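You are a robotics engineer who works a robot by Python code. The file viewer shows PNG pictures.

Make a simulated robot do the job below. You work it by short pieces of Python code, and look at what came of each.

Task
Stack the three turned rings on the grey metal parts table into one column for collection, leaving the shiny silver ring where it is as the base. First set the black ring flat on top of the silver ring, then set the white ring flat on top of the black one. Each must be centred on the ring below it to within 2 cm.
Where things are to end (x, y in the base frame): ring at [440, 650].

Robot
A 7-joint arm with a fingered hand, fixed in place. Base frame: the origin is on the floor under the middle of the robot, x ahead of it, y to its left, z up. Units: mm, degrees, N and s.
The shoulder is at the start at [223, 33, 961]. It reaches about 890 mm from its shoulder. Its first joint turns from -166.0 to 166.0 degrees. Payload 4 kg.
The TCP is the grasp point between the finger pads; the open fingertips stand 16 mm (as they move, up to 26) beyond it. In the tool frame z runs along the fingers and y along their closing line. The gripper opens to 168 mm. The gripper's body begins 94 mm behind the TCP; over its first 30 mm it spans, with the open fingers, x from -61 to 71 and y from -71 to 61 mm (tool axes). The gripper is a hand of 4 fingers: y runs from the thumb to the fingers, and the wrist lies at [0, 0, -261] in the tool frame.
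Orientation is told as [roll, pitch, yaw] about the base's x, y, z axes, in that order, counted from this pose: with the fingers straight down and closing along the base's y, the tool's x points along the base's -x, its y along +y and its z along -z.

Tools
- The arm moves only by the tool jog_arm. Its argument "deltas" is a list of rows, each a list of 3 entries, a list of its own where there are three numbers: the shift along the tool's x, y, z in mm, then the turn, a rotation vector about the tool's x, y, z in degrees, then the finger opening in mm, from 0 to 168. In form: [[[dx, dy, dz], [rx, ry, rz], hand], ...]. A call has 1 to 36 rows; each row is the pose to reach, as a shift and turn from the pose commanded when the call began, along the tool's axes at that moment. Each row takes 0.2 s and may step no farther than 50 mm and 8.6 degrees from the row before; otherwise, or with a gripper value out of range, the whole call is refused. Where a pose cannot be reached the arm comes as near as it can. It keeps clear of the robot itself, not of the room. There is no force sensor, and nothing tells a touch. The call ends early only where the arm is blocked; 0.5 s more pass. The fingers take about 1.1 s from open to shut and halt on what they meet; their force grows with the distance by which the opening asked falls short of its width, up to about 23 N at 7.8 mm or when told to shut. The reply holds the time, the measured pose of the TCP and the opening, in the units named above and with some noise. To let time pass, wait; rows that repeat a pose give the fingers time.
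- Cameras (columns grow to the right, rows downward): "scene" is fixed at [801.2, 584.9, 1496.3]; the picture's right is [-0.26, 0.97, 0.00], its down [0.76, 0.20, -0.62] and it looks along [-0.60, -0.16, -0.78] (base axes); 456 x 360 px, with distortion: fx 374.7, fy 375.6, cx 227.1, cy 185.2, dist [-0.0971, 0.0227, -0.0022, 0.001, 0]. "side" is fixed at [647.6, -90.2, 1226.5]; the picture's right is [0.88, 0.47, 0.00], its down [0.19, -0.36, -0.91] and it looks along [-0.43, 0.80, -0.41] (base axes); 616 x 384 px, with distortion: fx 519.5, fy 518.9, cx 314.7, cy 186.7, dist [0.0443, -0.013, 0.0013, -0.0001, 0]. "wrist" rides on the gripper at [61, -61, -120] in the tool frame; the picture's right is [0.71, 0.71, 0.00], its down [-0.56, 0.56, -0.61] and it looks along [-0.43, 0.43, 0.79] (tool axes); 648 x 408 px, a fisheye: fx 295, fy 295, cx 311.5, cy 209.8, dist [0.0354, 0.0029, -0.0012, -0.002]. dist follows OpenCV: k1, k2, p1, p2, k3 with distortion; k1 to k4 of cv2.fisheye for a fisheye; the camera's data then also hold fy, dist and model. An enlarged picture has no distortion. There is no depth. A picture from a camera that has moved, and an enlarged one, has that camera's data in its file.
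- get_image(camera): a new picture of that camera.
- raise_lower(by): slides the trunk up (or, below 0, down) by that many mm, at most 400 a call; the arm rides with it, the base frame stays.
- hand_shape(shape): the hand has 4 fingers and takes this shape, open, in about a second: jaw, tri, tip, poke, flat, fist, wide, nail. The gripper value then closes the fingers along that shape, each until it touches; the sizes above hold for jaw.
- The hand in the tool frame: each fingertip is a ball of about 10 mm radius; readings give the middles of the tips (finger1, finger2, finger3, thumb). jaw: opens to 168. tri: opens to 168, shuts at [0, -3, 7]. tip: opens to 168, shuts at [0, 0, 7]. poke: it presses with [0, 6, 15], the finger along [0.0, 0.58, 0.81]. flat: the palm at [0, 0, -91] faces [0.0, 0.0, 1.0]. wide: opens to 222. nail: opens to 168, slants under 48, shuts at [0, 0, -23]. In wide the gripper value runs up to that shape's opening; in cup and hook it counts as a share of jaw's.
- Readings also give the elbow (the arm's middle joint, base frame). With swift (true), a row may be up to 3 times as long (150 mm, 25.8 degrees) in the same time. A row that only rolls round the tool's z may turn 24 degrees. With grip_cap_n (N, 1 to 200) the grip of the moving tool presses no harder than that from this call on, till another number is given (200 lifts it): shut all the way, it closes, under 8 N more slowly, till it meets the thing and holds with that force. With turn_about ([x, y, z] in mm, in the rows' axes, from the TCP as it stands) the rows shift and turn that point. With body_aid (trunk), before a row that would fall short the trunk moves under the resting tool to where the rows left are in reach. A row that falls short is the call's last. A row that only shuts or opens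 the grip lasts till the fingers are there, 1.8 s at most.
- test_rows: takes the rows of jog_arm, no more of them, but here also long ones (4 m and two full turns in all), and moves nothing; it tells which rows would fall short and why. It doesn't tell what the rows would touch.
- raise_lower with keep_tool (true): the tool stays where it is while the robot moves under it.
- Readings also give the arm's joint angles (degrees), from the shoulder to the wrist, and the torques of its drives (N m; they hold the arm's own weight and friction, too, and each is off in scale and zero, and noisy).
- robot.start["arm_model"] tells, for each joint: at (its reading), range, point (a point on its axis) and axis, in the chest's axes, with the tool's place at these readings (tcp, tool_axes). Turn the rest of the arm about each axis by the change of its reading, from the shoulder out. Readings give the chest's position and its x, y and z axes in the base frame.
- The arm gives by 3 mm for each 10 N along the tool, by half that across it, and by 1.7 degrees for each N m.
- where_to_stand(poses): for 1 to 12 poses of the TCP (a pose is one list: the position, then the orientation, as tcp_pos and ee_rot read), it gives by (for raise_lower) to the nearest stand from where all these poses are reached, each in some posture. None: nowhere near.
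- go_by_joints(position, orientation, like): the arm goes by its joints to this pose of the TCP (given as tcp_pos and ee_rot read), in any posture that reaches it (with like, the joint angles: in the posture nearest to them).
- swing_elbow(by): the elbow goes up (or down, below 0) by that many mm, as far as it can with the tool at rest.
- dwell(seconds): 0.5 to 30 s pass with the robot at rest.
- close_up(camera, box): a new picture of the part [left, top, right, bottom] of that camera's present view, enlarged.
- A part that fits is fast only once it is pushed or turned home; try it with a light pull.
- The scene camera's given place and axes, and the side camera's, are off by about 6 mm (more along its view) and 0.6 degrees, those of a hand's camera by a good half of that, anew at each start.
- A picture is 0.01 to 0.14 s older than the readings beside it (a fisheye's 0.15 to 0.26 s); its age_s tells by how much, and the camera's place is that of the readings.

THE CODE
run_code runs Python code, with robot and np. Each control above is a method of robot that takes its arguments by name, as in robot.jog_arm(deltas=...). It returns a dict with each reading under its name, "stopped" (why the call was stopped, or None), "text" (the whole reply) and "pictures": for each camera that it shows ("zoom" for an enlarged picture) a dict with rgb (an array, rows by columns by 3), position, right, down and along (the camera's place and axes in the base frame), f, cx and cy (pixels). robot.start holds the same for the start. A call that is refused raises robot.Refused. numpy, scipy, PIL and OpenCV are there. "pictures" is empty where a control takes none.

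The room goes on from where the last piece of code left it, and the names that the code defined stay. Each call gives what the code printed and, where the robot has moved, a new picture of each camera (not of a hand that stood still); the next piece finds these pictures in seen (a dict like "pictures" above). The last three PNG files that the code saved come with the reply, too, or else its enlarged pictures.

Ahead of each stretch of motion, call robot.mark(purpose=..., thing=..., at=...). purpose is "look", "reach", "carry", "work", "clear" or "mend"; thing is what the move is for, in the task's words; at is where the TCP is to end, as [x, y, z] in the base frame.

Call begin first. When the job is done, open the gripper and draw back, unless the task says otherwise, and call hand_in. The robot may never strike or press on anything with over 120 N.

Request:
begin()

```text
The code runs in /workdir/runs/start0.
clock: 0.0
tcp_pos: [374.9, 297.9, 1045.9]
ee_rot: [0.0, 0.0, 0.0]
gripper_width: 168.0
shape: jaw
fingertips: [[92.6, 0.6, 7.2], [0.2, 92.7, 7.3], [-93.2, -0.1, 6.9], [-0.4, -92.9, 7.1]]
joint angles: [-11.6, -48.3, -4.2, 101.4, 0.1, 82.9, -30.2]
joint torques: [0.51, -0.64, -7.4, -7.12, 0.1, 0.05, -0.04]
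elbow: [231.1, 49.3, 1304.2]
trunk travel left (down, up): [-525.0, 65.0]
chest position: [-0.0, 0.7, 1040.8]
chest axes: [[1.0, 0.0, 0.0], [0.0, 1.0, -0.0001], [0.0, 0.0001, 1.0]]
at 0 s; pictures: scene, wrist, side
```

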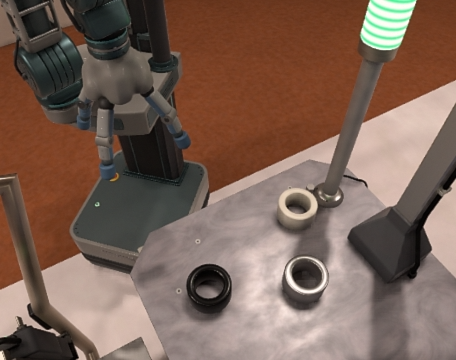

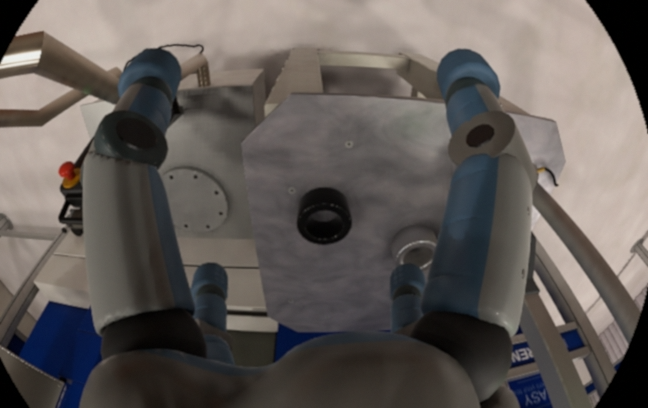

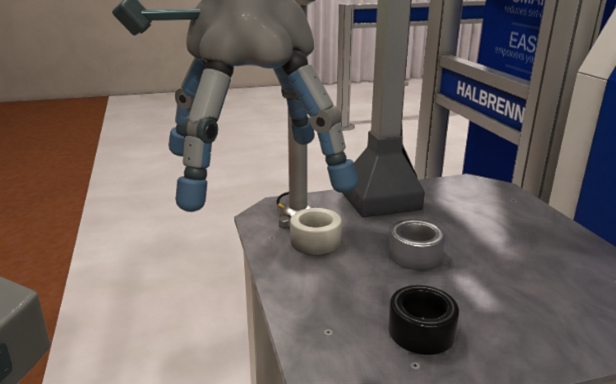

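```python
import json
from PIL import Image
print({k:(v if k!='pictures' else None) for k,v in robot.start.items()})
for k,p in robot.start['pictures'].items():
    print(k,{a:b for a,b in p.items() if a!='rgb'})
z1=robot.close_up(camera='scene',box=[170,170,350,320])
z2=robot.close_up(camera='side',box=[270,190,490,370])
for z in (z1,z2):
    print({a:(b if a!='rgb' else b.shape) for a,b in z['pictures']['zoom'].items()})
```

```text
{'stopped': None, 'text': 'clock: 0.0\ntcp_pos: [374.9, 297.9, 1045.9]\nee_rot: [0.0, 0.0, 0.0]\ngripper_width: 168.0\nshape: jaw\nfingertips: [[92.6, 0.6, 7.2], [0.2, 92.7, 7.3], [-93.2, -0.1, 6.9], [-0.4, -92.9, 7.1]]\njoint angles: [-11.6, -48.3, -4.2, 101.4, 0.1, 82.9, -30.2]\njoint torques: [0.51, -0.64, -7.4, -7.12, 0.1, 0.05, -0.04]\nelbow: [231.1, 49.3, 1304.2]\ntrunk travel left (down, up): [-525.0, 65.0]\nchest position: [-0.0, 0.7, 1040.8]\nchest axes: [[1.0, 0.0, 0.0], [0.0, 1.0, -0.0001], [0.0, 0.0001, 1.0]]', 'clock': 0.0, 'tcp_pos': [374.9, 297.9, 1045.9], 'ee_rot': [0.0, 0.0, 0.0], 'gripper_width': 168.0, 'shape': 'jaw', 'fingertips': [[92.6, 0.6, 7.2], [0.2, 92.7, 7.3], [-93.2, -0.1, 6.9], [-0.4, -92.9, 7.1]], 'joint angles': [-11.6, -48.3, -4.2, 101.4, 0.1, 82.9, -30.2], 'joint torques': [0.51, -0.64, -7.4, -7.12, 0.1, 0.05, -0.04], 'elbow': [231.1, 49.3, 1304.2], 'trunk travel left (down, up)': [-525.0, 65.0], 'chest position': [-0.0, 0.7, 1040.8], 'chest axes': [[1.0, 0.0, 0.0], [0.0, 1.0, -0.0001], [0.0, 0.0001, 1.0]], 'pictures': None, 'arm_model': {'at': [-11.64, -48.28, -4.25, 101.35, 0.09, 82.9, -30.16], 'range': [[-164.0, 164.0], [-135.0, 135.0], [-84.0, 118.0], [2.0, 147.0], [-84.0, 84.0], [-115.0, 115.0], [-172.0, 172.0]], 'point': [[60.0, -0.1, -159.7], [222.6, 33.4, -79.7], [222.6, 33.4, 0.1], [230.8, 47.5, 264.3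], [338.2, 233.0, 273.8], [375.5, 297.3, 264.6], [375.6, 297.3, 194.6]], 'axis': [[0.0, 0.0001, -1.0], [0.0, 0.0001, -1.0], [-0.8654, 0.5011, 0.0001], [-0.8654, 0.5011, 0.0001], [-0.0619, -0.1069, -0.9923], [-0.8646, 0.5024, -0.0001], [0.0002, 0.0, -1.0]], 'slides': [False, False, False, False, False, False, False], 'tcp': [375.6, 297.3, 3.8], 'tool_axes': [[-1.0, 0.0, -0.0002], [0.0, 1.0, 0.0], [0.0002, 0.0, -1.0]]}}
scene {'position': array([ 801.2,  584.9, 1496.3]), 'right': array([-0.257 ,  0.9664,  0.    ]), 'down': array([ 0.7583,  0.2017, -0.6199]), 'along': array([-0.5991, -0.1593, -0.7846]), 'f': 374.7, 'cx': 227.1, 'cy': 185.2, 'fy': 375.6, 'dist': array([-0.0971,  0.0227, -0.0022,  0.001 ,  0.    ]), 'model': 'radial', 'age_s': 0.089}
wrist {'position': array([ 315.3,  236.9, 1164.2]), 'right': array([-0.7063,  0.7079, -0.    ]), 'down': array([0.5582, 0.557 , 0.615 ]), 'along': array([ 0.4354,  0.4344, -0.7885]), 'f': 295.0, 'cx': 311.5, 'cy': 209.8, 'fy': 295.0, 'dist': array([ 0.0354,  0.0029, -0.0012, -0.002 ]), 'model': 'fisheye', 'age_s': 0.175}
side {'position': array([ 647.6,  -90.2, 1226.5]), 'right': array([0.8817, 0.4718, 0.    ]), 'down': array([ 0.1948, -0.3641, -0.9108]), 'along': array([-0.4297,  0.8031, -0.4129]), 'f': 519.5, 'cx': 314.7, 'cy': 186.7, 'fy': 518.9, 'dist': array([ 0.0443, -0.013 ,  0.0013, -0.0001,  0.    ]), 'model': 'radial', 'age_s': 0.099}
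{'position': array([ 801.2,  584.9, 1496.3]), 'right': array([-0.257 ,  0.9664,  0.    ]), 'down': array([ 0.7583,  0.2017, -0.6199]), 'along': array([-0.5991, -0.1593, -0.7846]), 'f': 880.0, 'cx': 148.5, 'cy': 35.7, 'age_s': 0.089, 'rgb': (360, 456, 3)}
{'position': array([ 647.6,  -90.2, 1226.5]), 'right': array([0.8817, 0.4718, 0.    ]), 'down': array([ 0.1948, -0.3641, -0.9108]), 'along': array([-0.4297,  0.8031, -0.4129]), 'f': 1117.1, 'cx': 168.3, 'cy': -7.0, 'age_s': 0.099, 'rgb': (385, 616, 3)}
at 0 s; pictures: 002_zoom.png, 003_zoom.png
```

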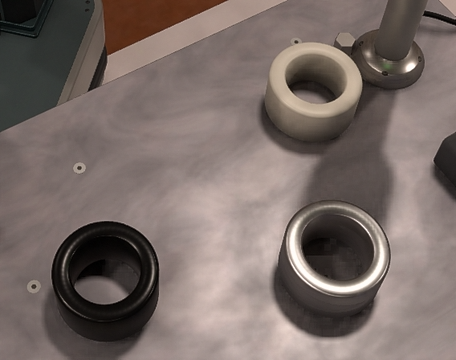

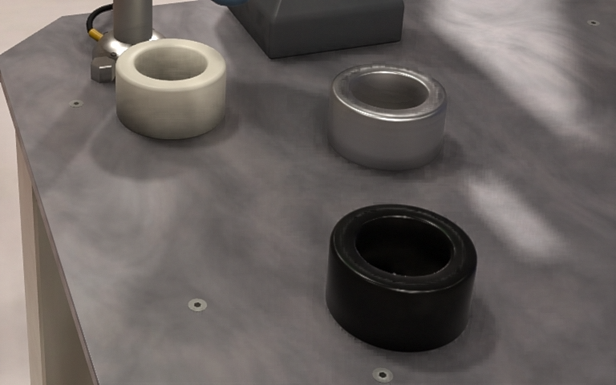

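```python
Z={}
def zoom(name,cam,box):
    z=robot.close_up(camera=cam,box=box)['pictures']['zoom']; Z[name]=z
    return z
zoom('sb','scene',[170,255,250,320]);zoom('ss','scene',[268,245,348,310]);zoom('sw','scene',[268,170,358,240])
zoom('db','side',[370,280,480,360]);zoom('ds','side',[365,210,470,280]);zoom('dw','side',[260,190,365,260])
def up(a,k=2): return np.array(Image.fromarray(a).resize((a.shape[1]*k,a.shape[0]*k),Image.LANCZOS))
for n,(a,b) in enumerate([('sb','db'),('ss','ds'),('sw','dw')]):
    A=Z[a]['rgb'];B=Z[b]['rgb']
    im=np.zeros((385,456+616,3),np.uint8);im[:360,:456]=A;im[:385,456:]=B
    Image.fromarray(im).save(f'c{n}.png')
for k,z in Z.items(): print(k,z['f'],z['cx'],z['cy'],z['rgb'].shape)
```

```text
sb 2015.5 322.1 -376.6 (360, 456, 3)
ss 1994.7 -210.1 -319.0 (360, 456, 3)
sw 1861.9 -203.5 79.5 (360, 456, 3)
db 2511.3 -222.0 -448.5 (385, 616, 3)
ds 2858.4 -255.9 -127.7 (385, 616, 3)
dw 2858.4 319.9 -18.1 (385, 616, 3)
at 0 s; pictures: c0.png, c1.png, c2.png
```

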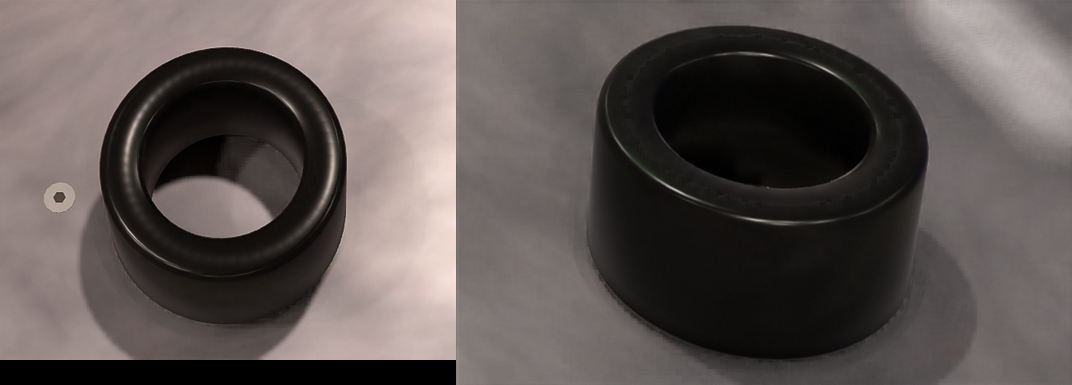

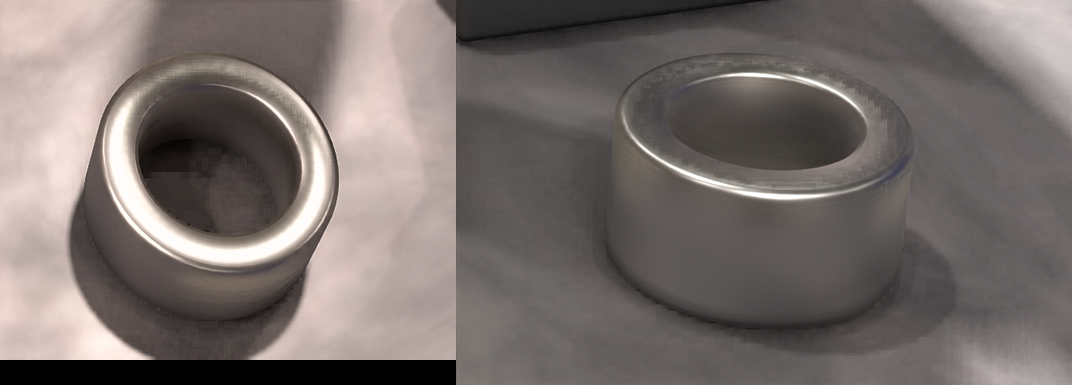

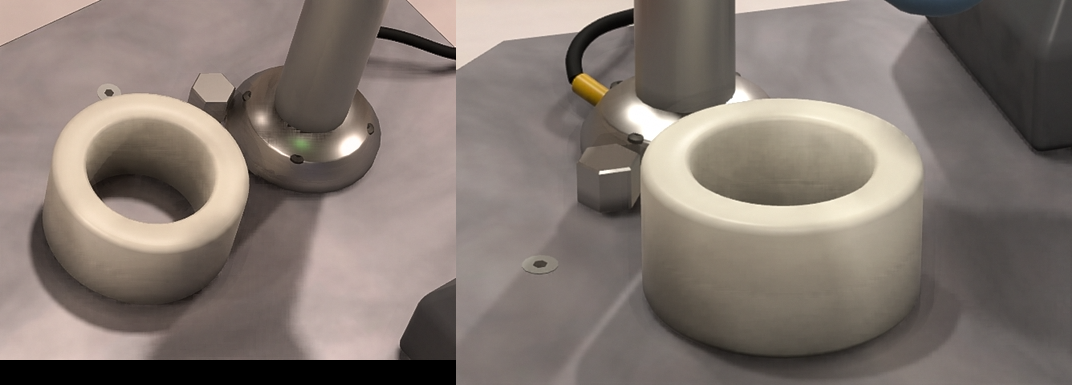

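```python
Z['z1']=z1['pictures']['zoom'];Z['z2']=z2['pictures']['zoom']
def ray(c,uv):
    d=c['along']+c['right']*(uv[0]-c['cx'])/c['f']+c['down']*(uv[1]-c['cy'])/c['f']
    return np.array(c['position'],float),d/np.linalg.norm(d)
def tri(*obs):
    A=np.zeros((3,3));b=np.zeros(3);R=[]
    for n,uv in obs:
        o,d=ray(Z[n],uv);M=np.eye(3)-np.outer(d,d);A+=M;b+=M@o;R.append((o,d,M))
    p=np.linalg.solve(A,b)
    return p.round(1),[round(float(np.linalg.norm(M@(p-o))),1) for o,d,M in R]
def proj(c,P):
    P=np.atleast_2d(P)-c['position'];z=P@c['along']
    return np.stack([c['cx']+c['f']*(P@c['right'])/z,c['cy']+c['f']*(P@c['down'])/z],1)
def onz(c,uv,z):
    o,d=ray(c,uv);return o+d*(z-o[2])/d[2]
print('screw1',tri(('sb',(59.5,197.5)),('z2',(382,375))))
print('screw2',tri(('z1',(79.5,168)),('z2',(197.5,305))))
print('screw3',tri(('sw',(109,92.5)),('dw',(84,264.5))))
print('hex',tri(('sw',(213,88)),('dw',(152,158))))
print('black',tri(('sb',(222,159)),('db',(309,119))))
print('silver',tri(('ss',(219,160)),('ds',(312,121))))
print('white',tri(('sw',(151,170)),('dw',(326,161))))
```

```text
screw1 (array([526. , 409. , 754.2]), [5.0, 5.0])
screw2 (array([403.8, 411.6, 755.3]), [4.4, 4.4])
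screw3 (array([199.6, 588.7, 755.9]), [3.0, 3.0])
hex (array([196. , 638. , 771.2]), [2.9, 2.9])
black (array([514.8, 472.3, 800.7]), [4.1, 4.1])
silver (array([445.1, 657.5, 799.7]), [3.2, 3.2])
white (array([275.6, 614.2, 801. ]), [3.2, 3.2])
at 0 s; pictures: none, as the robot has not moved
```

```python
zoom('wb','wrist',[270,130,390,260]);zoom('ws','wrist',[370,200,470,290]);zoom('st','scene',[60,100,210,200]);zoom('dt','side',[150,100,380,230])
for k in ['wb','ws','st','dt']: print(k,{a:(b if a!='rgb' else b.shape) for a,b in Z[k].items()})
def save(n,ks):
    H=max(Z[k]['rgb'].shape[0] for k in ks)
    im=np.concatenate([np.pad(Z[k]['rgb'],((0,H-Z[k]['rgb'].shape[0]),(0,0),(0,0))) for k in ks],1)
    Image.fromarray(im).save(n)
save('a.png',['wb']);save('b.png',['ws']);save('c.png',['st','dt'])
```

```text
wb {'position': array([ 315.3,  236.9, 1164.2]), 'right': array([-0.7063,  0.7079, -0.    ]), 'down': array([0.5582, 0.557 , 0.615 ]), 'along': array([ 0.4354,  0.4344, -0.7885]), 'f': 1413.7, 'cx': 229.7, 'cy': 399.6, 'age_s': 0.175, 'rgb': (648, 648, 3)}
ws {'position': array([ 315.3,  236.9, 1164.2]), 'right': array([-0.7063,  0.7079, -0.    ]), 'down': array([0.5582, 0.557 , 0.615 ]), 'along': array([ 0.4354,  0.4344, -0.7885]), 'f': 1609.7, 'cx': -323.1, 'cy': 107.4, 'age_s': 0.175, 'rgb': (648, 648, 3)}
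st {'position': array([ 801.2,  584.9, 1496.3]), 'right': array([-0.257 ,  0.9664,  0.    ]), 'down': array([ 0.7583,  0.2017, -0.6199]), 'along': array([-0.5991, -0.1593, -0.7846]), 'f': 1108.8, 'cx': 506.6, 'cy': 285.8, 'age_s': 0.089, 'rgb': (360, 456, 3)}
dt {'position': array([ 647.6,  -90.2, 1226.5]), 'right': array([0.8817, 0.4718, 0.    ]), 'down': array([ 0.1948, -0.3641, -0.9108]), 'along': array([-0.4297,  0.8031, -0.4129]), 'f': 1396.3, 'cx': 440.6, 'cy': 250.8, 'age_s': 0.099, 'rgb': (385, 616, 3)}
at 0 s; pictures: a.png, b.png, c.png
```

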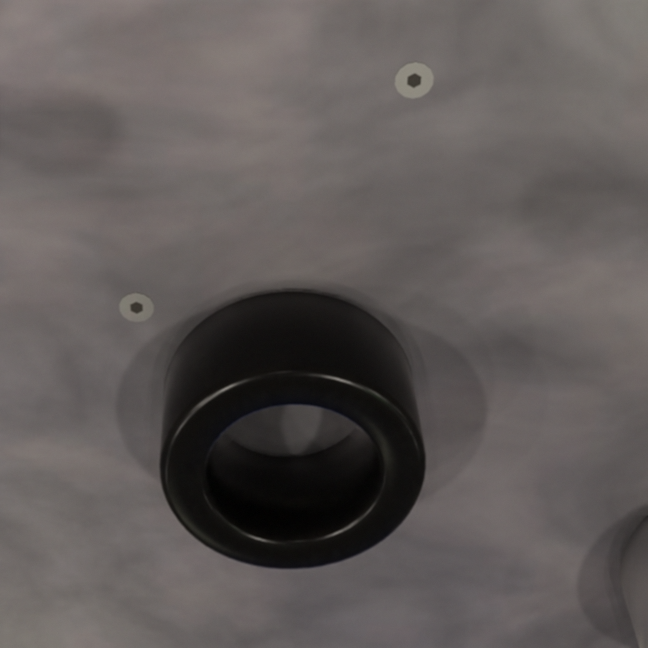

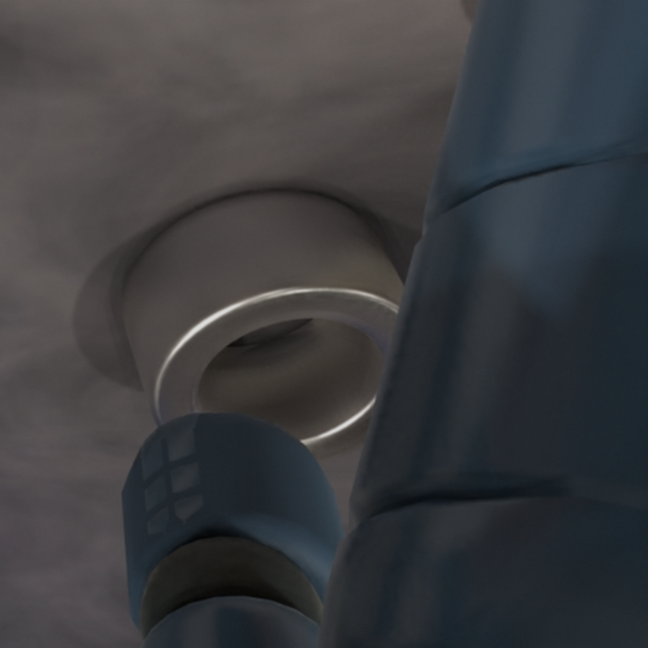

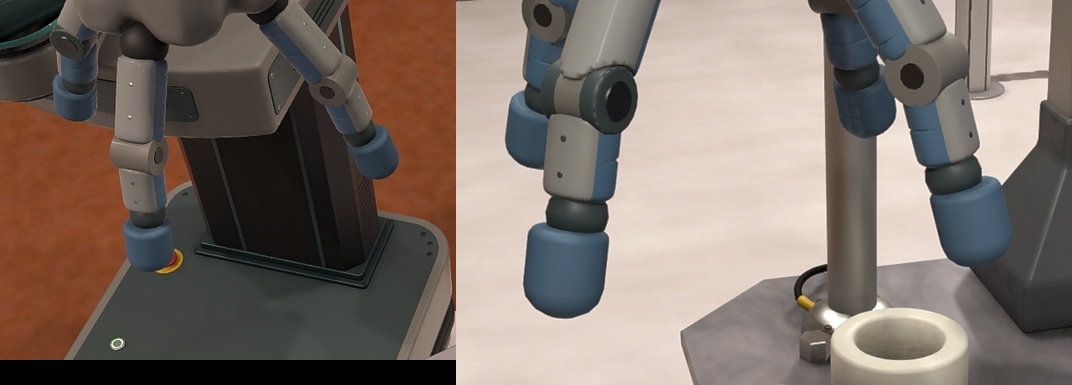

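```python
import cv2
from scipy.spatial.transform import Rotation as Rot
from scipy.optimize import least_squares
R0=np.diag([-1.,1,-1])
def Rtool(rpy): return Rot.from_euler('xyz',rpy,degrees=True).as_matrix()@R0
tips=np.array(robot.start['tcp_pos'])+np.array(robot.start['fingertips'])@R0.T
out=[]
for k in ['st','dt']:
    im=up(Z[k]['rgb'],2).copy()
    for t in tips:
        u=proj(Z[k],t)[0];r=10*Z[k]['f']/((t-Z[k]['position'])@Z[k]['along'])
        print(k,u.round(1),round(r,1))
        cv2.circle(im,(int(u[0]*2),int(u[1]*2)),int(r*2),(255,255,0),1)
    Image.fromarray(im).save(k+'.png')
print('screw1',tri(('sb',(59.5,197.5)),('z2',(382,375)),('wb',(136.5,307.5))))
print('screw2',tri(('z1',(79.5,168)),('z2',(197.5,305)),('wb',(414,80.5))))
print('black',tri(('sb',(222,159)),('db',(309,119)),('wb',(294,471))))
```

```text
st [284.4  26.1] 15.5
st [372.4 150.3] 17.2
st [154.5 236.2] 18.4
st [83.1 95.2] 16.4
dt [ 86.3 144.5] 25.5
dt [407.5 113.6] 24.0
dt [514.9 234.4] 30.0
dt [114.4 284.5] 32.4
screw1 (array([528.9, 408. , 759. ]), [4.3, 7.1, 3.8])
screw2 (array([407., 411., 759.]), [3.6, 6.2, 3.2])
black (array([517.1, 471.2, 804.1]), [3.6, 5.6, 2.9])
at 0 s; pictures: st.png, dt.png
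```

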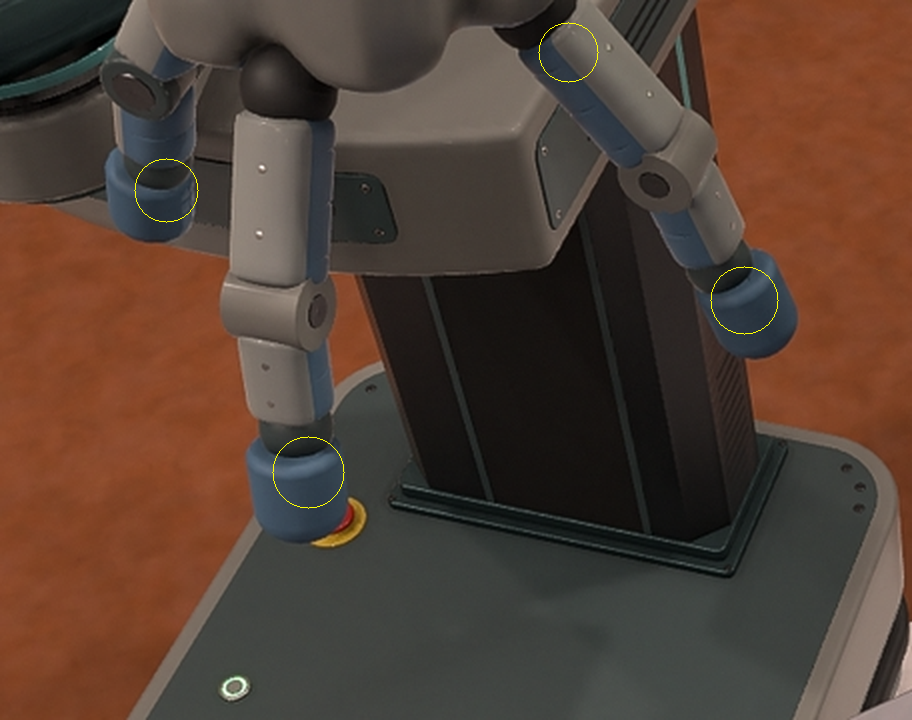

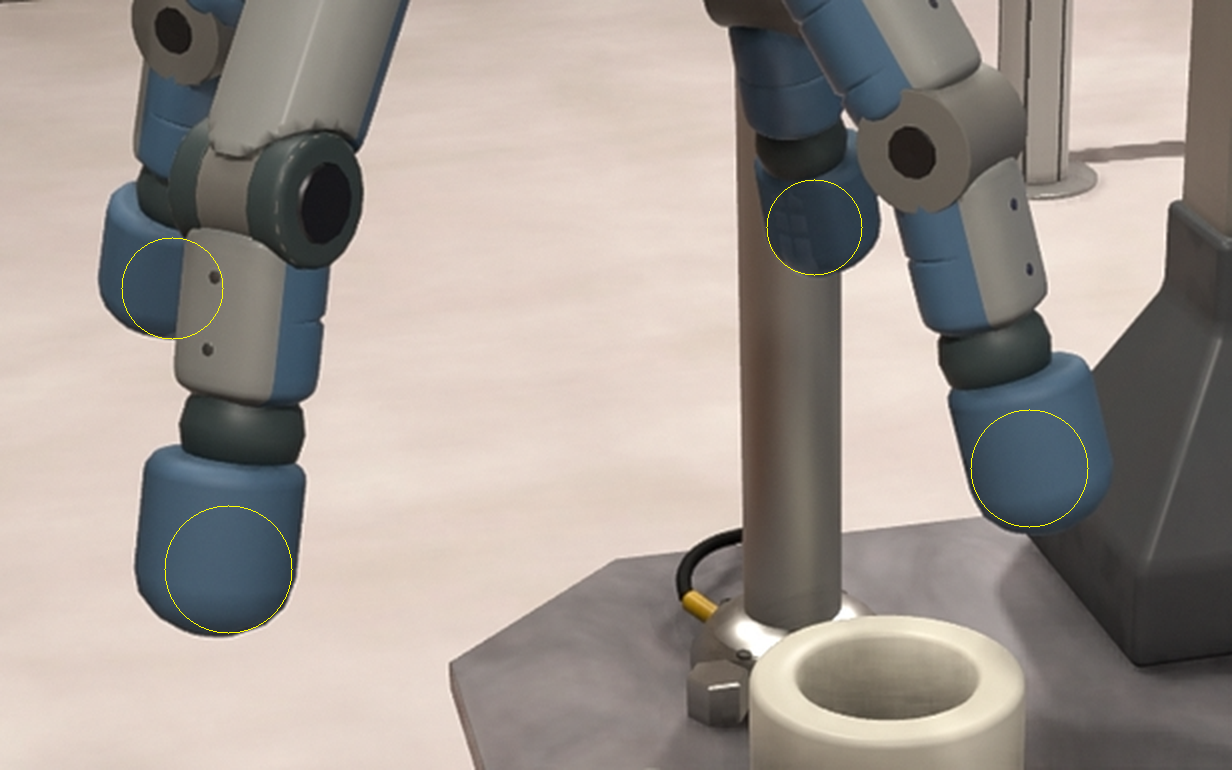

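```python
camof={k:('scene' if k in('sb','ss','sw','z1','st') else 'side' if k in('db','ds','dw','z2','dt') else 'wrist') for k in Z}
def adj(c,p):
    R=Rot.from_rotvec(p[3:6],degrees=True).as_matrix();d=dict(c)
    d['position']=c['position']+p[:3]
    for a in('right','down','along'): d[a]=R@c[a]
    return d
pts={'s1':[('sb',(59.5,197.5)),('z2',(382,375)),('wb',(136.5,307.5))],
     's2':[('z1',(79.5,168)),('z2',(197.5,305)),('wb',(414,80.5))],
     's3':[('sw',(109,92.5)),('dw',(84,264.5))]}
tipobs=[(1,'st',(376,160)),(2,'st',(150,249)),(3,'st',(78,104)),(0,'dt',(80,142)),(1,'dt',(408,113)),(2,'dt',(514,236)),(3,'dt',(111,285))]
# silhouette points
sil={'b':[('sb',[(223,47),(100,165),(347,160),(225,323),(345,205),(135,82),(311,82),(150,298),(310,285)]),
          ('db',[(290,26),(473,160),(131,235),(340,358),(136,140),(461,255),(200,319),(400,343)]),
          ('wb',[(294,568),(161,470),(425,465),(291,291),(165,390),(414,385)])],
     's':[('ss',[(210,55),(339,177),(84,192),(208,319),(103,115),(310,262)]),
          ('ds',[(290,53),(459,150),(151,235),(330,326),(156,135),(449,250)]),
          ('ws',[(270,190),(124,300),(153,410)])],
     'w':[('sw',[(150,94),(250,185),(43,215),(145,304),(52,150),(235,248)]),
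          ('dw',[(320,98),(467,170),(185,175),(325,355),(186,290),(464,290)])]}
inner={'b':[('sb',(222,159)),('db',(309,119)),('wb',(294,471))],'s':[('ss',(219,160)),('ds',(312,121))],'w':[('sw',(151,170)),('dw',(326,161))]}
th=np.linspace(0,2*np.pi,120,endpoint=False)
def ringpts(x,y,z0,r,h,f=4):
    P=[]
    for a in np.linspace(0,np.pi/2,5):
        rr=r-f+f*np.cos(a)
        for z in (z0+h-f+f*np.sin(a),z0+f-f*np.sin(a)):
            P.append(np.stack([x+rr*np.cos(th),y+rr*np.sin(th),np.full_like(th,z)],1))
    return np.concatenate(P)
ang=np.linspace(0,2*np.pi,360,endpoint=False);N=np.stack([np.cos(ang),np.sin(ang)],1)
def sdist(c,P,uv):
    s=(proj(c,P)@N.T).max(0)
    return (np.array(uv,float)@N.T-s).max(1)
ci={'scene':0,'side':1,'wrist':2}
def unpack(x):
    C={k:adj(Z[k],x[6*ci[camof[k]]:6*ci[camof[k]]+6]) for k in camof}
    return C,x[18],x[19:25].reshape(3,2),dict(zip('bsw',x[25:37].reshape(3,4)))
def res(x):
    C,zt,S,G=unpack(x);r=[]
    for i,s in enumerate((1,1,.55)): r+=list(x[6*i:6*i+3]/(4*s))+list(x[6*i+3:6*i+6]/(0.4*s))
    sc=lambda c,P:((np.array(P)-c['position'])@c['along'])/c['f']
    for (n,o),s in zip(pts.items(),S):
        P=[*s,zt]
        for k,uv in o: r+=list((proj(C[k],P)[0]-uv)*sc(C[k],P)/0.4)
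    for i,k,uv in tipobs: r+=list((proj(C[k],tips[i])[0]-uv)*sc(C[k],tips[i])/2.5)
    for n,g in G.items():
        P=ringpts(g[0],g[1],zt,g[2],g[3]);c0=[g[0],g[1],zt+g[3]-1.5]
        for k,uv in sil[n]: r+=list(sdist(C[k],P,uv)*sc(C[k],c0)/0.7)
        for k,uv in inner[n]: r+=list((proj(C[k],c0)[0]-uv)*sc(C[k],c0)/1.2)
    return np.array(r)
x0=np.r_[np.zeros(18),756,526,409,404,411,200,589,515,472,43,46,445,657,43,46,275,614,43,46]
sol=least_squares(res,x0,diff_step=None,x_scale=1.0)
x=sol.x;C,zt,S,G=unpack(x)
print(x[:18].reshape(3,6).round(2),zt,S.round(1),{k:v.round(1) for k,v in G.items()},sol.cost,len(sol.fun))
print(np.sqrt(np.diag(np.linalg.inv(sol.jac.T@sol.jac)))[18:].round(1))
for n,(a,b) in zip('bsw',[('sb','db'),('ss','ds'),('sw','dw')]):
    ims=[]
    for k in(a,b):
        im=Z[k]['rgb'].copy();g=G[n]
        h=cv2.convexHull(proj(C[k],ringpts(g[0],g[1],zt,g[2],g[3])).astype(np.float32))
        cv2.polylines(im,[h.round().astype(np.int32)],True,(0,255,0),1);ims.append(np.pad(im,((0,385-im.shape[0]),(0,0),(0,0))))
    Image.fromarray(np.concatenate(ims,1)).save(f'f{n}.png')
```

```text
[[-6.54 -1.76 -2.18 -0.32  0.03 -0.23]
 [ 2.6  -1.25  0.76  0.18 -0.19  0.03]
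 [-2.77 -0.7  -0.77 -0.06  0.23  0.01]] 761.2573867877468 [[526.4 406. ]
 [405.  409.4]
 [202.8 585.5]] {'b': array([514.7, 469. ,  44.4,  46.8]), 's': array([446.6, 651.8,  44.6,  46.2]), 'w': array([278.3, 610.6,  44.9,  46.4])} 15.490251594144857 112
[2.3 1.4 1.5 1.5 1.5 2.4 2.3 1.4 1.7 0.3 0.7 1.7 2.4 0.3 0.9 2.1 2.3 0.3
 0.8]
at 0 s; pictures: fb.png, fs.png, fw.png
```

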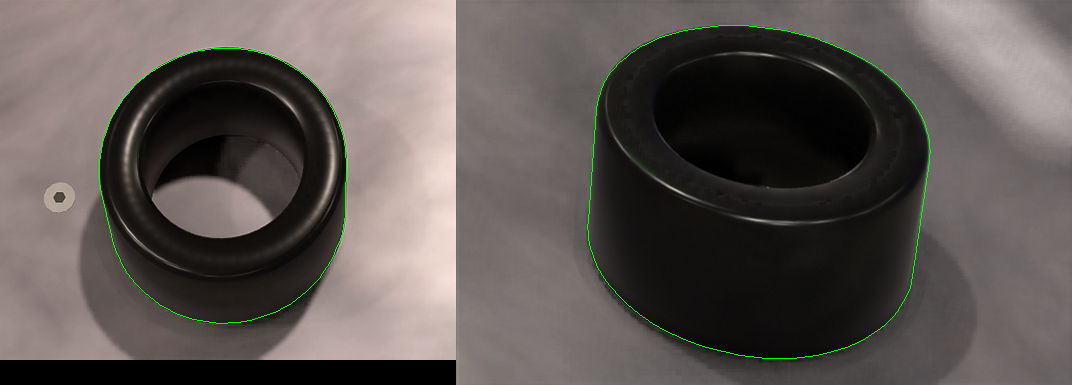

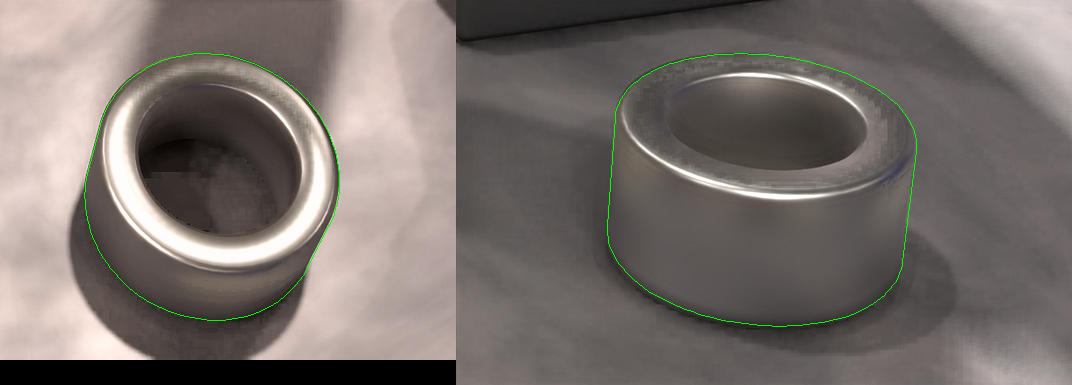

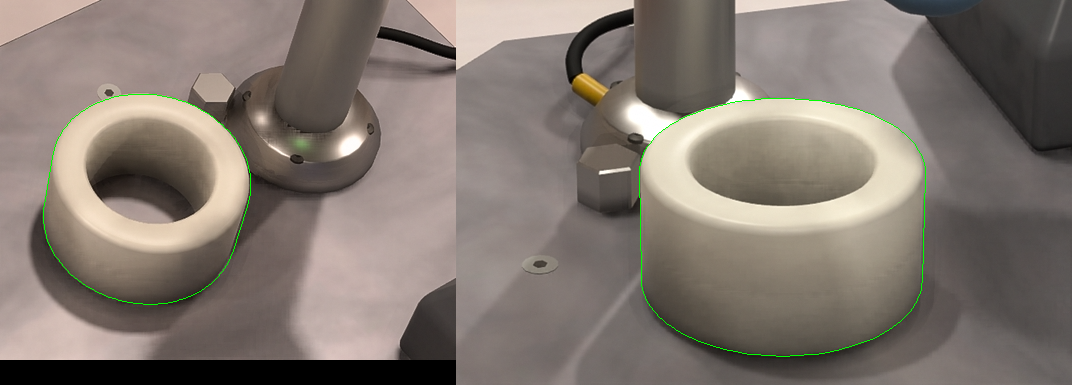

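```python
zoom('so','scene',[270,0,456,300]);zoom('do','side',[230,0,480,250])
camof['so']='scene';camof['do']='side'
for k in('so','do'):
    Image.fromarray(up(Z[k]['rgb'],2)).save(k+'.png');print(Z[k]['rgb'].shape)
C,zt,S,G=unpack(x)
```

```text
(360, 456, 3)
(385, 616, 3)
at 0 s; pictures: so.png, do.png
```

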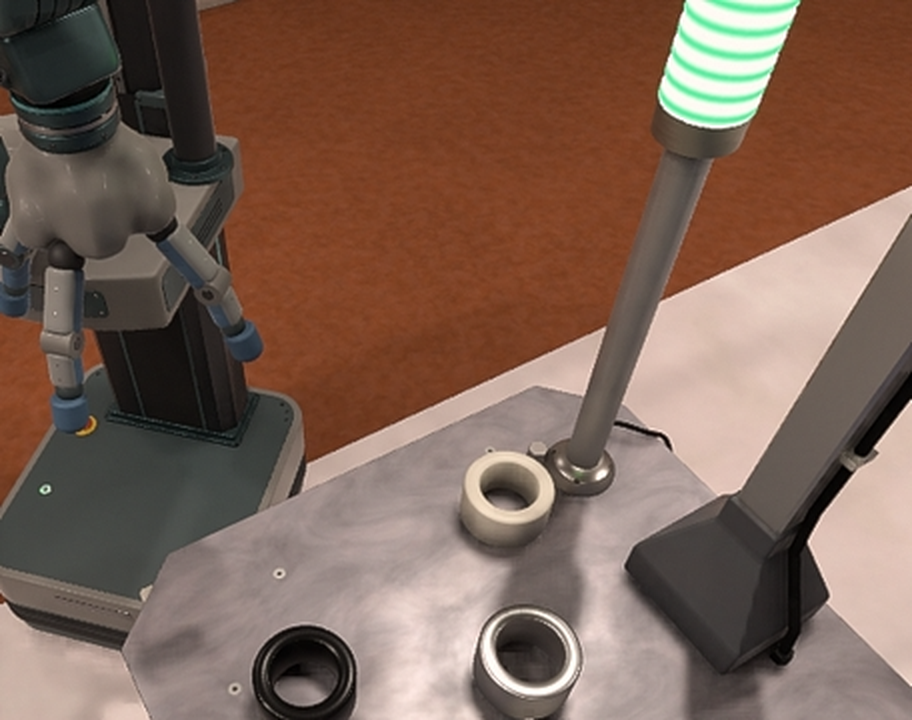

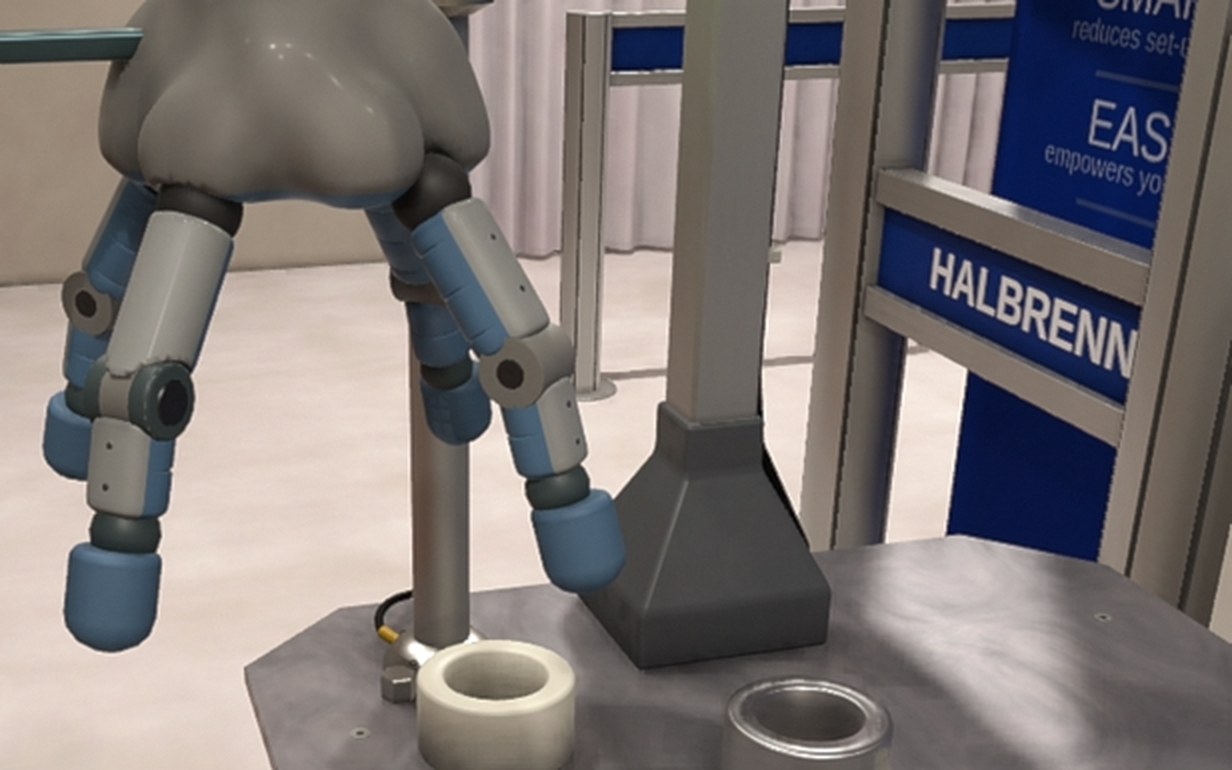

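```python
def tri2(*obs):
    A=np.zeros((3,3));b=np.zeros(3);R=[]
    for n,uv in obs:
        o,d=ray(C[n],uv);M=np.eye(3)-np.outer(d,d);A+=M;b+=M@o;R.append((o,d,M))
    p=np.linalg.solve(A,b)
    return p.round(1),[round(float(np.linalg.norm(M@(p-o))),1) for o,d,M in R]
print('lamp post foot',tri2(('sw',(311,112)),('dw',(228,95))))
print('hex',tri2(('sw',(213,88)),('dw',(152,158))))
print('lamp base rim',[onz(C['sw'],u,zt+3).round() for u in[(310,192),(381,140),(240,160)]])
print('post base',[onz(C['so'],np.array(u)/2,zt).round() for u in[(627,570),(725,672),(828,598)]],[onz(C['do'],np.array(u)/2,zt).round() for u in[(643,667),(828,642)]])
print('post collar',tri2(('so',(775/2,540/2)),('do',(688/2,428/2))), tri2(('so',(738/2,497/2)),('do',(660/2,404/2))))
# lamp head: intersect with vertical line at the foot
p,_=tri2(('sw',(311,112)),('dw',(228,95)))
for z in range(800,1400,50): print(z,(proj(C['so'],[p[0],p[1],z])[0]*2).round(), round(C['so']['f']*2/((np.array([p[0],p[1],z])-C['so']['position'])@C['so']['along']),2))
for yaw in (-45,0,30,45,90):
    print(yaw,robot.where_to_stand(poses=[[515,469,790,0,0,yaw],[447,652,836,0,0,yaw],[278,611,790,0,0,yaw],[447,652,960,0,0,yaw]])['text'])
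```

```text
lamp post foot (array([203.1, 681.5, 779.5]), [1.3, 1.3])
hex (array([199.6, 634.2, 776.8]), [0.0, 0.0])
lamp base rim [array([241., 687., 764.]), array([201., 718., 764.]), array([230., 653., 764.])]
post base [array([317., 737., 761.]), array([401., 828., 761.]), array([300., 924., 761.])] [array([314., 740., 761.]), array([406., 829., 761.])]
post collar (array([313.5, 832.9, 879.7]), [16.2, 16.2]) (array([305.2, 792.5, 909.1]), [11.3, 11.3])
800 [587. 446.] 0.97
850 [598. 414.] 1.02
900 [610. 380.] 1.06
950 [624. 342.] 1.12
1000 [638. 299.] 1.18
1050 [654. 252.] 1.25
1100 [673. 200.] 1.32
1150 [693. 140.] 1.41
1200 [717.  73.] 1.5
1250 [744.  -5.] 1.62
1300 [775. -95.] 1.74
1350 [ 812. -200.] 1.9
-45 by: None
0 by: None
30 by: None
45 by: None
90 by: None
at 0 s; pictures: scene, wrist, side
```

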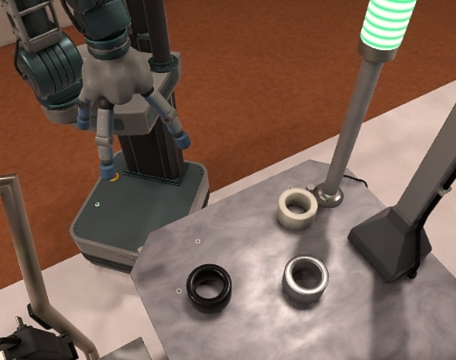

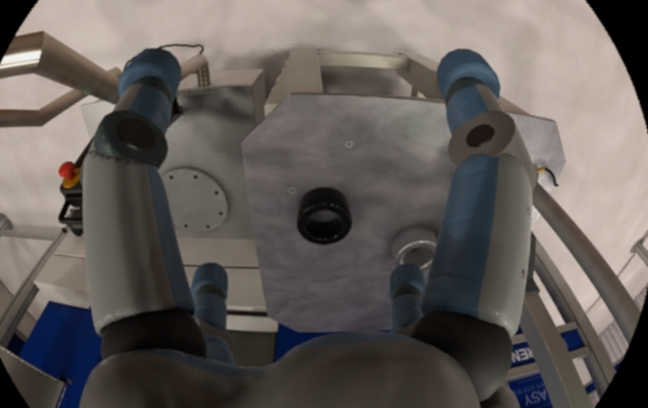

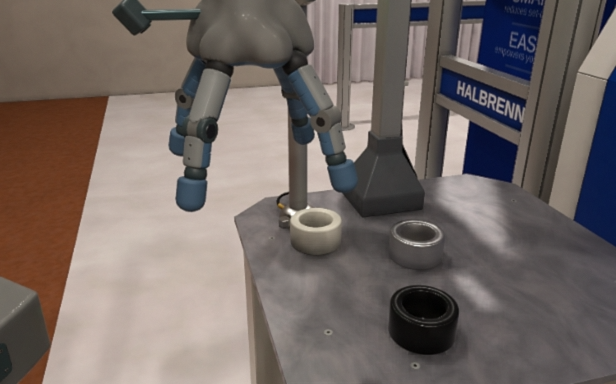

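```python
for P in [[374.9,297.9,1045.9],[515,469,790],[515,469,880],[447,652,836],[447,652,880],[278,611,790],[278,611,900],[447,652,960]]:
    print(P,robot.where_to_stand(poses=[P+[0,0,0]])['text'])
p0=np.array(robot.start['tcp_pos'])
for P in [[515,469,790],[447,652,836],[447,652,900],[278,611,790]]:
    d=R0.T@(np.array(P)-p0)
    print(P,robot.test_rows(deltas=[[d.tolist(),[0,0,0],168]])['text'])
```

```text
[374.9, 297.9, 1045.9] by: 0.0
[515, 469, 790] by: 0.0
[515, 469, 880] by: 0.0
[447, 652, 836] by: None
[447, 652, 880] by: None
[278, 611, 790] by: 0.0
[278, 611, 900] by: None
[447, 652, 960] by: None
[515, 469, 790] every row is in reach
fingertips at the last pose, as now bent (base frame): [[423.0, 469.0, 782.0], [516.0, 562.0, 782.0], [609.0, 469.0, 782.0], [516.0, 376.0, 782.0]]
[447, 652, 836] would fall short: row 1 (row 1: the arm can't take that pose from this posture; short by 54.0 mm and 0.0 degrees; no clear posture reaches the last pose from here; it does with the tool turned by [15.0, 0.0, 0.0] degrees about the base axes; with body_aid the robot looks for a place from which the rows are in reach)
fingertips at the last pose, as now bent (base frame): [[355.0, 652.0, 828.0], [448.0, 745.0, 828.0], [541.0, 652.0, 828.0], [448.0, 559.0, 828.0]]
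[447, 652, 900] would fall short: row 1 (row 1: the arm can't take that pose from this posture; short by 66.0 mm and 0.0 degrees; no clear posture reaches the last pose from here; it does with the tool turned by [11.0, -11.0, 0.0] degrees about the base axes; with body_aid the robot looks for a place from which the rows are in reach)
fingertips at the last pose, as now bent (base frame): [[355.0, 652.0, 892.0], [448.0, 745.0, 892.0], [541.0, 652.0, 892.0], [448.0, 559.0, 892.0]]
[278, 611, 790] every row is in reach
fingertips at the last pose, as now bent (base frame): [[186.0, 611.0, 782.0], [279.0, 704.0, 782.0], [372.0, 611.0, 782.0], [279.0, 518.0, 782.0]]
at 0 s; pictures: scene, wrist, side
```

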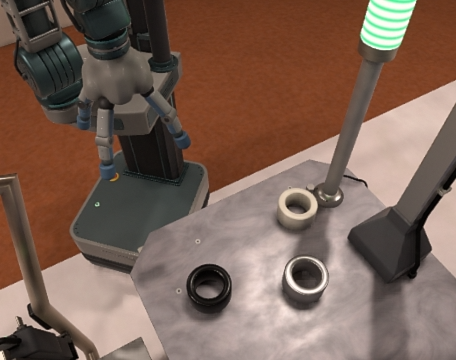

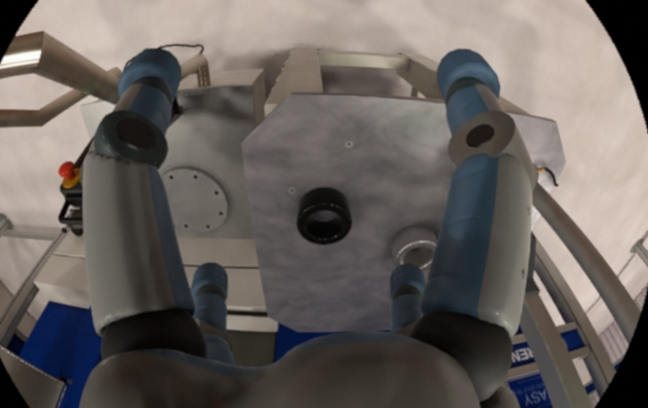

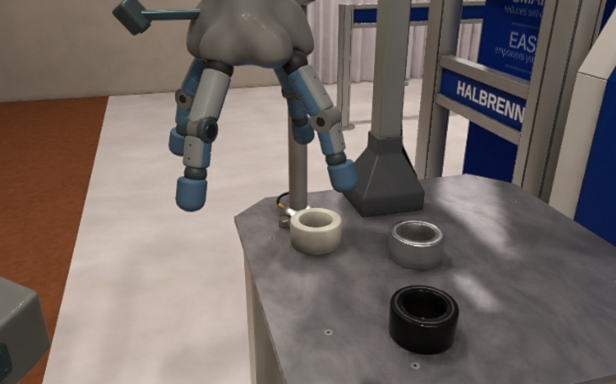

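```python
def Rlean(t,az,yaw=None):
    # fingers lean outward towards azimuth az by t; fingers lie diagonal to the lean by default
    if yaw is None: yaw=az-45
    ax=np.array([np.sin(np.radians(az)),-np.cos(np.radians(az)),0])
    return Rot.from_rotvec(ax*t,degrees=True).as_matrix()@Rot.from_euler('z',yaw,degrees=True).as_matrix()@R0
print(Rlean(15,59)[:,2])
cur_p=p0.copy();cur_R=R0.copy()
def row(P,R,g): return [(cur_R.T@(np.array(P,float)-cur_p)).tolist(),Rot.from_matrix(cur_R.T@R).as_rotvec(degrees=True).tolist(),float(g)]
def rpy(R): return Rot.from_matrix(R@R0.T).as_euler('xyz',degrees=True)
for t in (12,14,16,18):
    for z in (838,885,905,930):
        R=Rlean(t,59)
        print(t,z,robot.test_rows(deltas=[row([447,652,z],R,120)])['text'].split('\n')[0][:130],'|',robot.where_to_stand(poses=[[447,652,z]+rpy(R).tolist()])['text'])
for z in (790,850,900,930):
    R=Rlean(16,50)
    print(z,robot.test_rows(deltas=[row([278,611,z],R,120)])['text'])
```

```text
[ 0.13330166  0.22185122 -0.96592583]
12 838 every row is in reach | by: None
12 885 every row is in reach | by: None
12 905 every row is in reach | by: None
12 930 every row is in reach | by: None
14 838 every row is in reach | by: None
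14 885 every row is in reach | by: None
14 905 every row is in reach | by: None
14 930 every row is in reach | by: None
16 838 every row is in reach | by: None
16 885 every row is in reach | by: None
16 905 every row is in reach | by: None
16 930 every row is in reach | by: None
18 838 every row is in reach | by: 0.0
18 885 every row is in reach | by: None
18 905 every row is in reach | by: None
18 930 every row is in reach | by: None
790 every row is in reach
fingertips at the last pose, as now bent (base frame): [[189.0, 606.0, 764.0], [270.0, 703.0, 800.0], [371.0, 618.0, 800.0], [290.0, 521.0, 764.0]]
850 every row is in reach
fingertips at the last pose, as now bent (base frame): [[189.0, 606.0, 824.0], [270.0, 703.0, 860.0], [371.0, 618.0, 860.0], [290.0, 521.0, 824.0]]
900 every row is in reach
fingertips at the last pose, as now bent (base frame): [[189.0, 606.0, 874.0], [270.0, 703.0, 910.0], [371.0, 618.0, 910.0], [290.0, 521.0, 874.0]]
930 every row is in reach
fingertips at the last pose, as now bent (base frame): [[189.0, 606.0, 904.0], [270.0, 703.0, 940.0], [371.0, 618.0, 940.0], [290.0, 521.0, 904.0]]
at 0 s; pictures: scene, wrist, side
```

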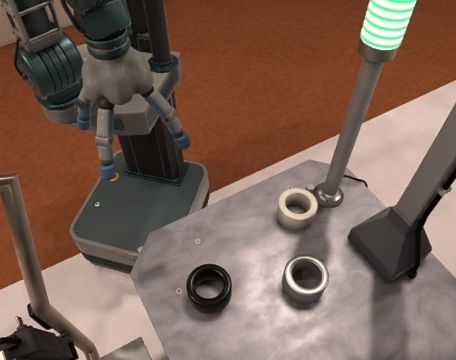

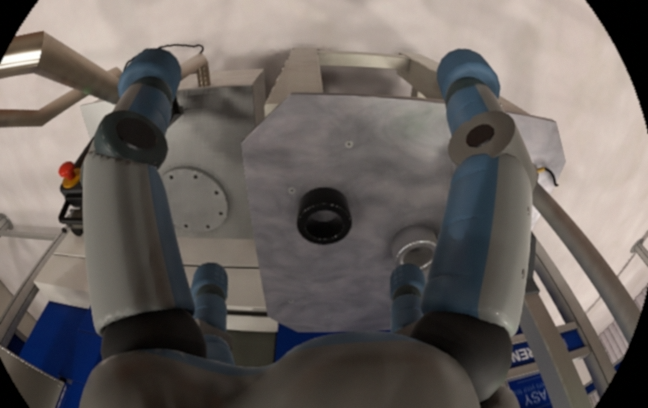

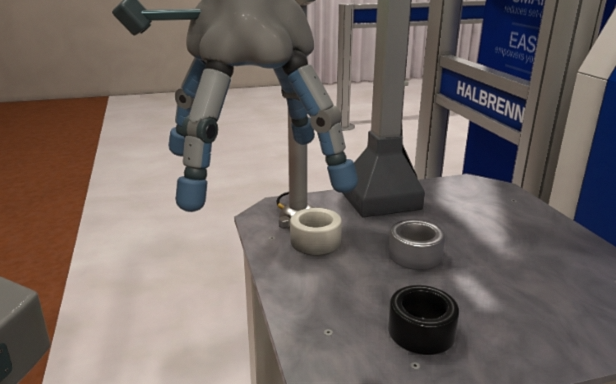

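```python
from scipy.spatial.transform import Slerp
from scipy.interpolate import CubicSpline
RG=Rlean(14,55);g_now=168.
def plan(way,R1=None,g1=None,vmax=42,frac=(0,1),gfrac=(0,1),r=40,ramp=2.5,minrows=2):
    # polyline from the commanded pose with rounded corners, eased
    W=[cur_p]+[np.array(w,float) for w in way];pl=[W[0]]
    for a,b,c in zip(W,W[1:],W[2:]):
        ra=min(r,np.linalg.norm(b-a)*(1 if a is W[0] else .5),np.linalg.norm(c-b)*(1 if c is W[-1] else .5))
        s=b+(a-b)/np.linalg.norm(a-b)*ra;e=b+(c-b)/np.linalg.norm(c-b)*ra
        pl+=[(1-t)**2*s+2*t*(1-t)*b+t*t*e for t in np.linspace(0,1,15)]
    pl=np.array(pl+[W[-1]]);L=np.r_[0,np.cumsum(np.linalg.norm(np.diff(pl,axis=0),axis=1))]
    n=minrows
    while True:
        i=np.arange(n)+.5;v=np.minimum(1,np.minimum(i/ramp+.1,(n-i)/(ramp+.5)))
        if (v/v.sum()*L[-1]).max()<=vmax: break
        n+=1
    s=np.cumsum(v)/v.sum()
    R1=cur_R if R1 is None else R1;g1=g_now if g1 is None else g1
    sl=Slerp([0,1],Rot.from_matrix([cur_R,R1]));out=[]
    for u in s:
        P=np.array([np.interp(u*L[-1],L,pl[:,k]) for k in range(3)])
        a=np.clip((u-frac[0])/(frac[1]-frac[0]),0,1);b=np.clip((u-gfrac[0])/(gfrac[1]-gfrac[0]),0,1)
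        out.append((P,sl(a).as_matrix(),g_now+(g1-g_now)*b))
    return out
def test(pl): print(robot.test_rows(deltas=[row(*q) for q in pl])['text'])
def run(pl,**k):
    global cur_p,cur_R,g_now,last
    last=robot.jog_arm(deltas=[row(*q) for q in pl],**k)
    cur_p,cur_R,g_now=pl[-1]
    print(last['text']);print('stopped',last['stopped'],'cmd',cur_p.round(1),rpy(cur_R).round(1))
    return last
TIPZ=15
def tcp_for(c): return np.array(c,float)-RG[:,2]*TIPZ
gb=tcp_for([514.7,469,789]);print(gb)
pl=plan([gb+[-15,-20,130],gb+[0,0,62]],RG,128,frac=(0,.85),gfrac=(0,.7),r=60)
print(len(pl));t=robot.test_rows(deltas=[row(*q) for q in pl])['text'];print(t)
if t.startswith('every'):
    robot.mark(purpose='reach',thing='black ring',at=gb.round().tolist())
    run(pl)
```

```text
[512.61858952 466.02743777 803.55443589]
10
every row is in reach
fingertips at the last pose, as now bent (base frame): [[424.0, 452.0, 842.0], [497.0, 557.0, 874.0], [605.0, 481.0, 874.0], [532.0, 377.0, 842.0]]
clock: 2.5
tcp_pos: [513.2, 466.4, 863.5]
ee_rot: [9.9, -9.8, 9.0]
gripper_width: 127.8
shape: jaw
fingertips: [[73.2, 0.2, 7.3], [-0.3, 73.2, 7.3], [-72.8, 0.2, 6.0], [-0.1, -73.0, 6.6]]
joint angles: [-16.9, -37.9, 35.9, 84.7, 0.0, 45.5, -45.1]
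joint torques: [0.73, -0.57, -14.9, -6.83, 0.18, -0.44, -0.02]
elbow: [322.2, 199.3, 1231.6]
joints allow a turn about the tool's z of: [220.0, -130.0]
trunk travel left (down, up): [-525.0, 65.0]
chest position: [-0.0, 0.7, 1040.8]
chest axes: [[1.0, 0.0, 0.0], [0.0, 1.0, -0.0001], [0.0, 0.0001, 1.0]]
stopped None cmd [512.6 466.  865.6] [10.  -9.8  9.1]
at 2 s; pictures: scene, wrist, side
```

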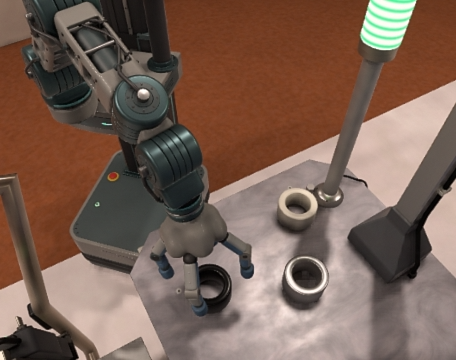

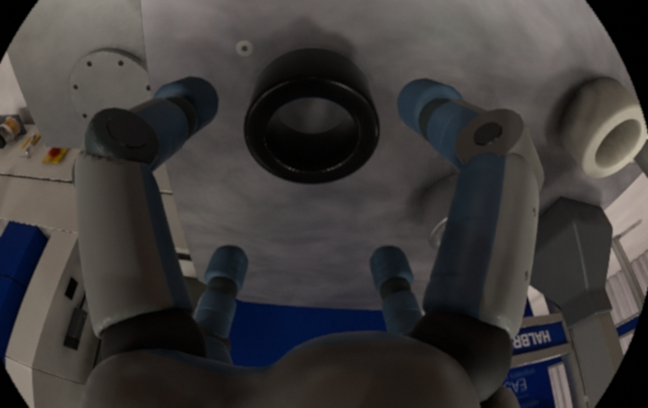

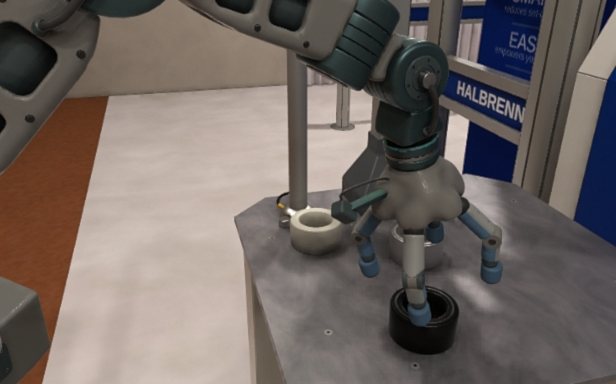

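```python
zoom('wb2','wrist',[225,25,400,200]);zoom('ww2','wrist',[545,60,648,190]);zoom('dt2','side',[340,200,520,370])
print({a:b for a,b in Z['wb2'].items() if a!='rgb'})
camof['wb2']='wrist';camof['ww2']='wrist';camof['dt2']='side'
C,zt,S,G=unpack(x)
def over(k,rings,name,c=None,tipsP=None,s=1):
    c=C[k] if c is None else c
    im=up(Z[k]['rgb'],s).copy() if s>1 else Z[k]['rgb'].copy()
    for g in rings:
        h=cv2.convexHull((proj(c,ringpts(*g))*s).astype(np.float32))
        cv2.polylines(im,[h.round().astype(np.int32)],True,(0,255,0),1)
    if tipsP is not None:
        for t in tipsP:
            u=proj(c,t)[0]*s;r=s*10*c['f']/((t-c['position'])@c['along']);cv2.circle(im,(int(u[0]),int(u[1])),int(r),(255,255,0),1)
    Image.fromarray(im).save(name)
def rg(n): g=G[n];return (g[0],g[1],zt,g[2],g[3])
def tipsof(r): return np.array(r['tcp_pos'])+np.array(r['fingertips'])@Rtool(r['ee_rot']).T
over('wb2',[rg('b')],'a.png');over('ww2',[rg('w')],'b.png');over('dt2',[rg('b')],'c.png',tipsP=tipsof(last),s=2)
print(proj(C['wb2'],[*S[0],zt]))
```

```text
{'position': array([449.3, 373.7, 959. ]), 'right': array([-8.183e-01,  5.748e-01,  8.000e-04]), 'down': array([0.3559, 0.5055, 0.7859]), 'along': array([ 0.4514,  0.6434, -0.6182]), 'f': 925.0, 'cx': 319.9, 'cy': 678.4, 'age_s': 0.184}
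[[ 76.85817994 115.85630749]]
at 2 s; pictures: a.png, b.png, c.png
```

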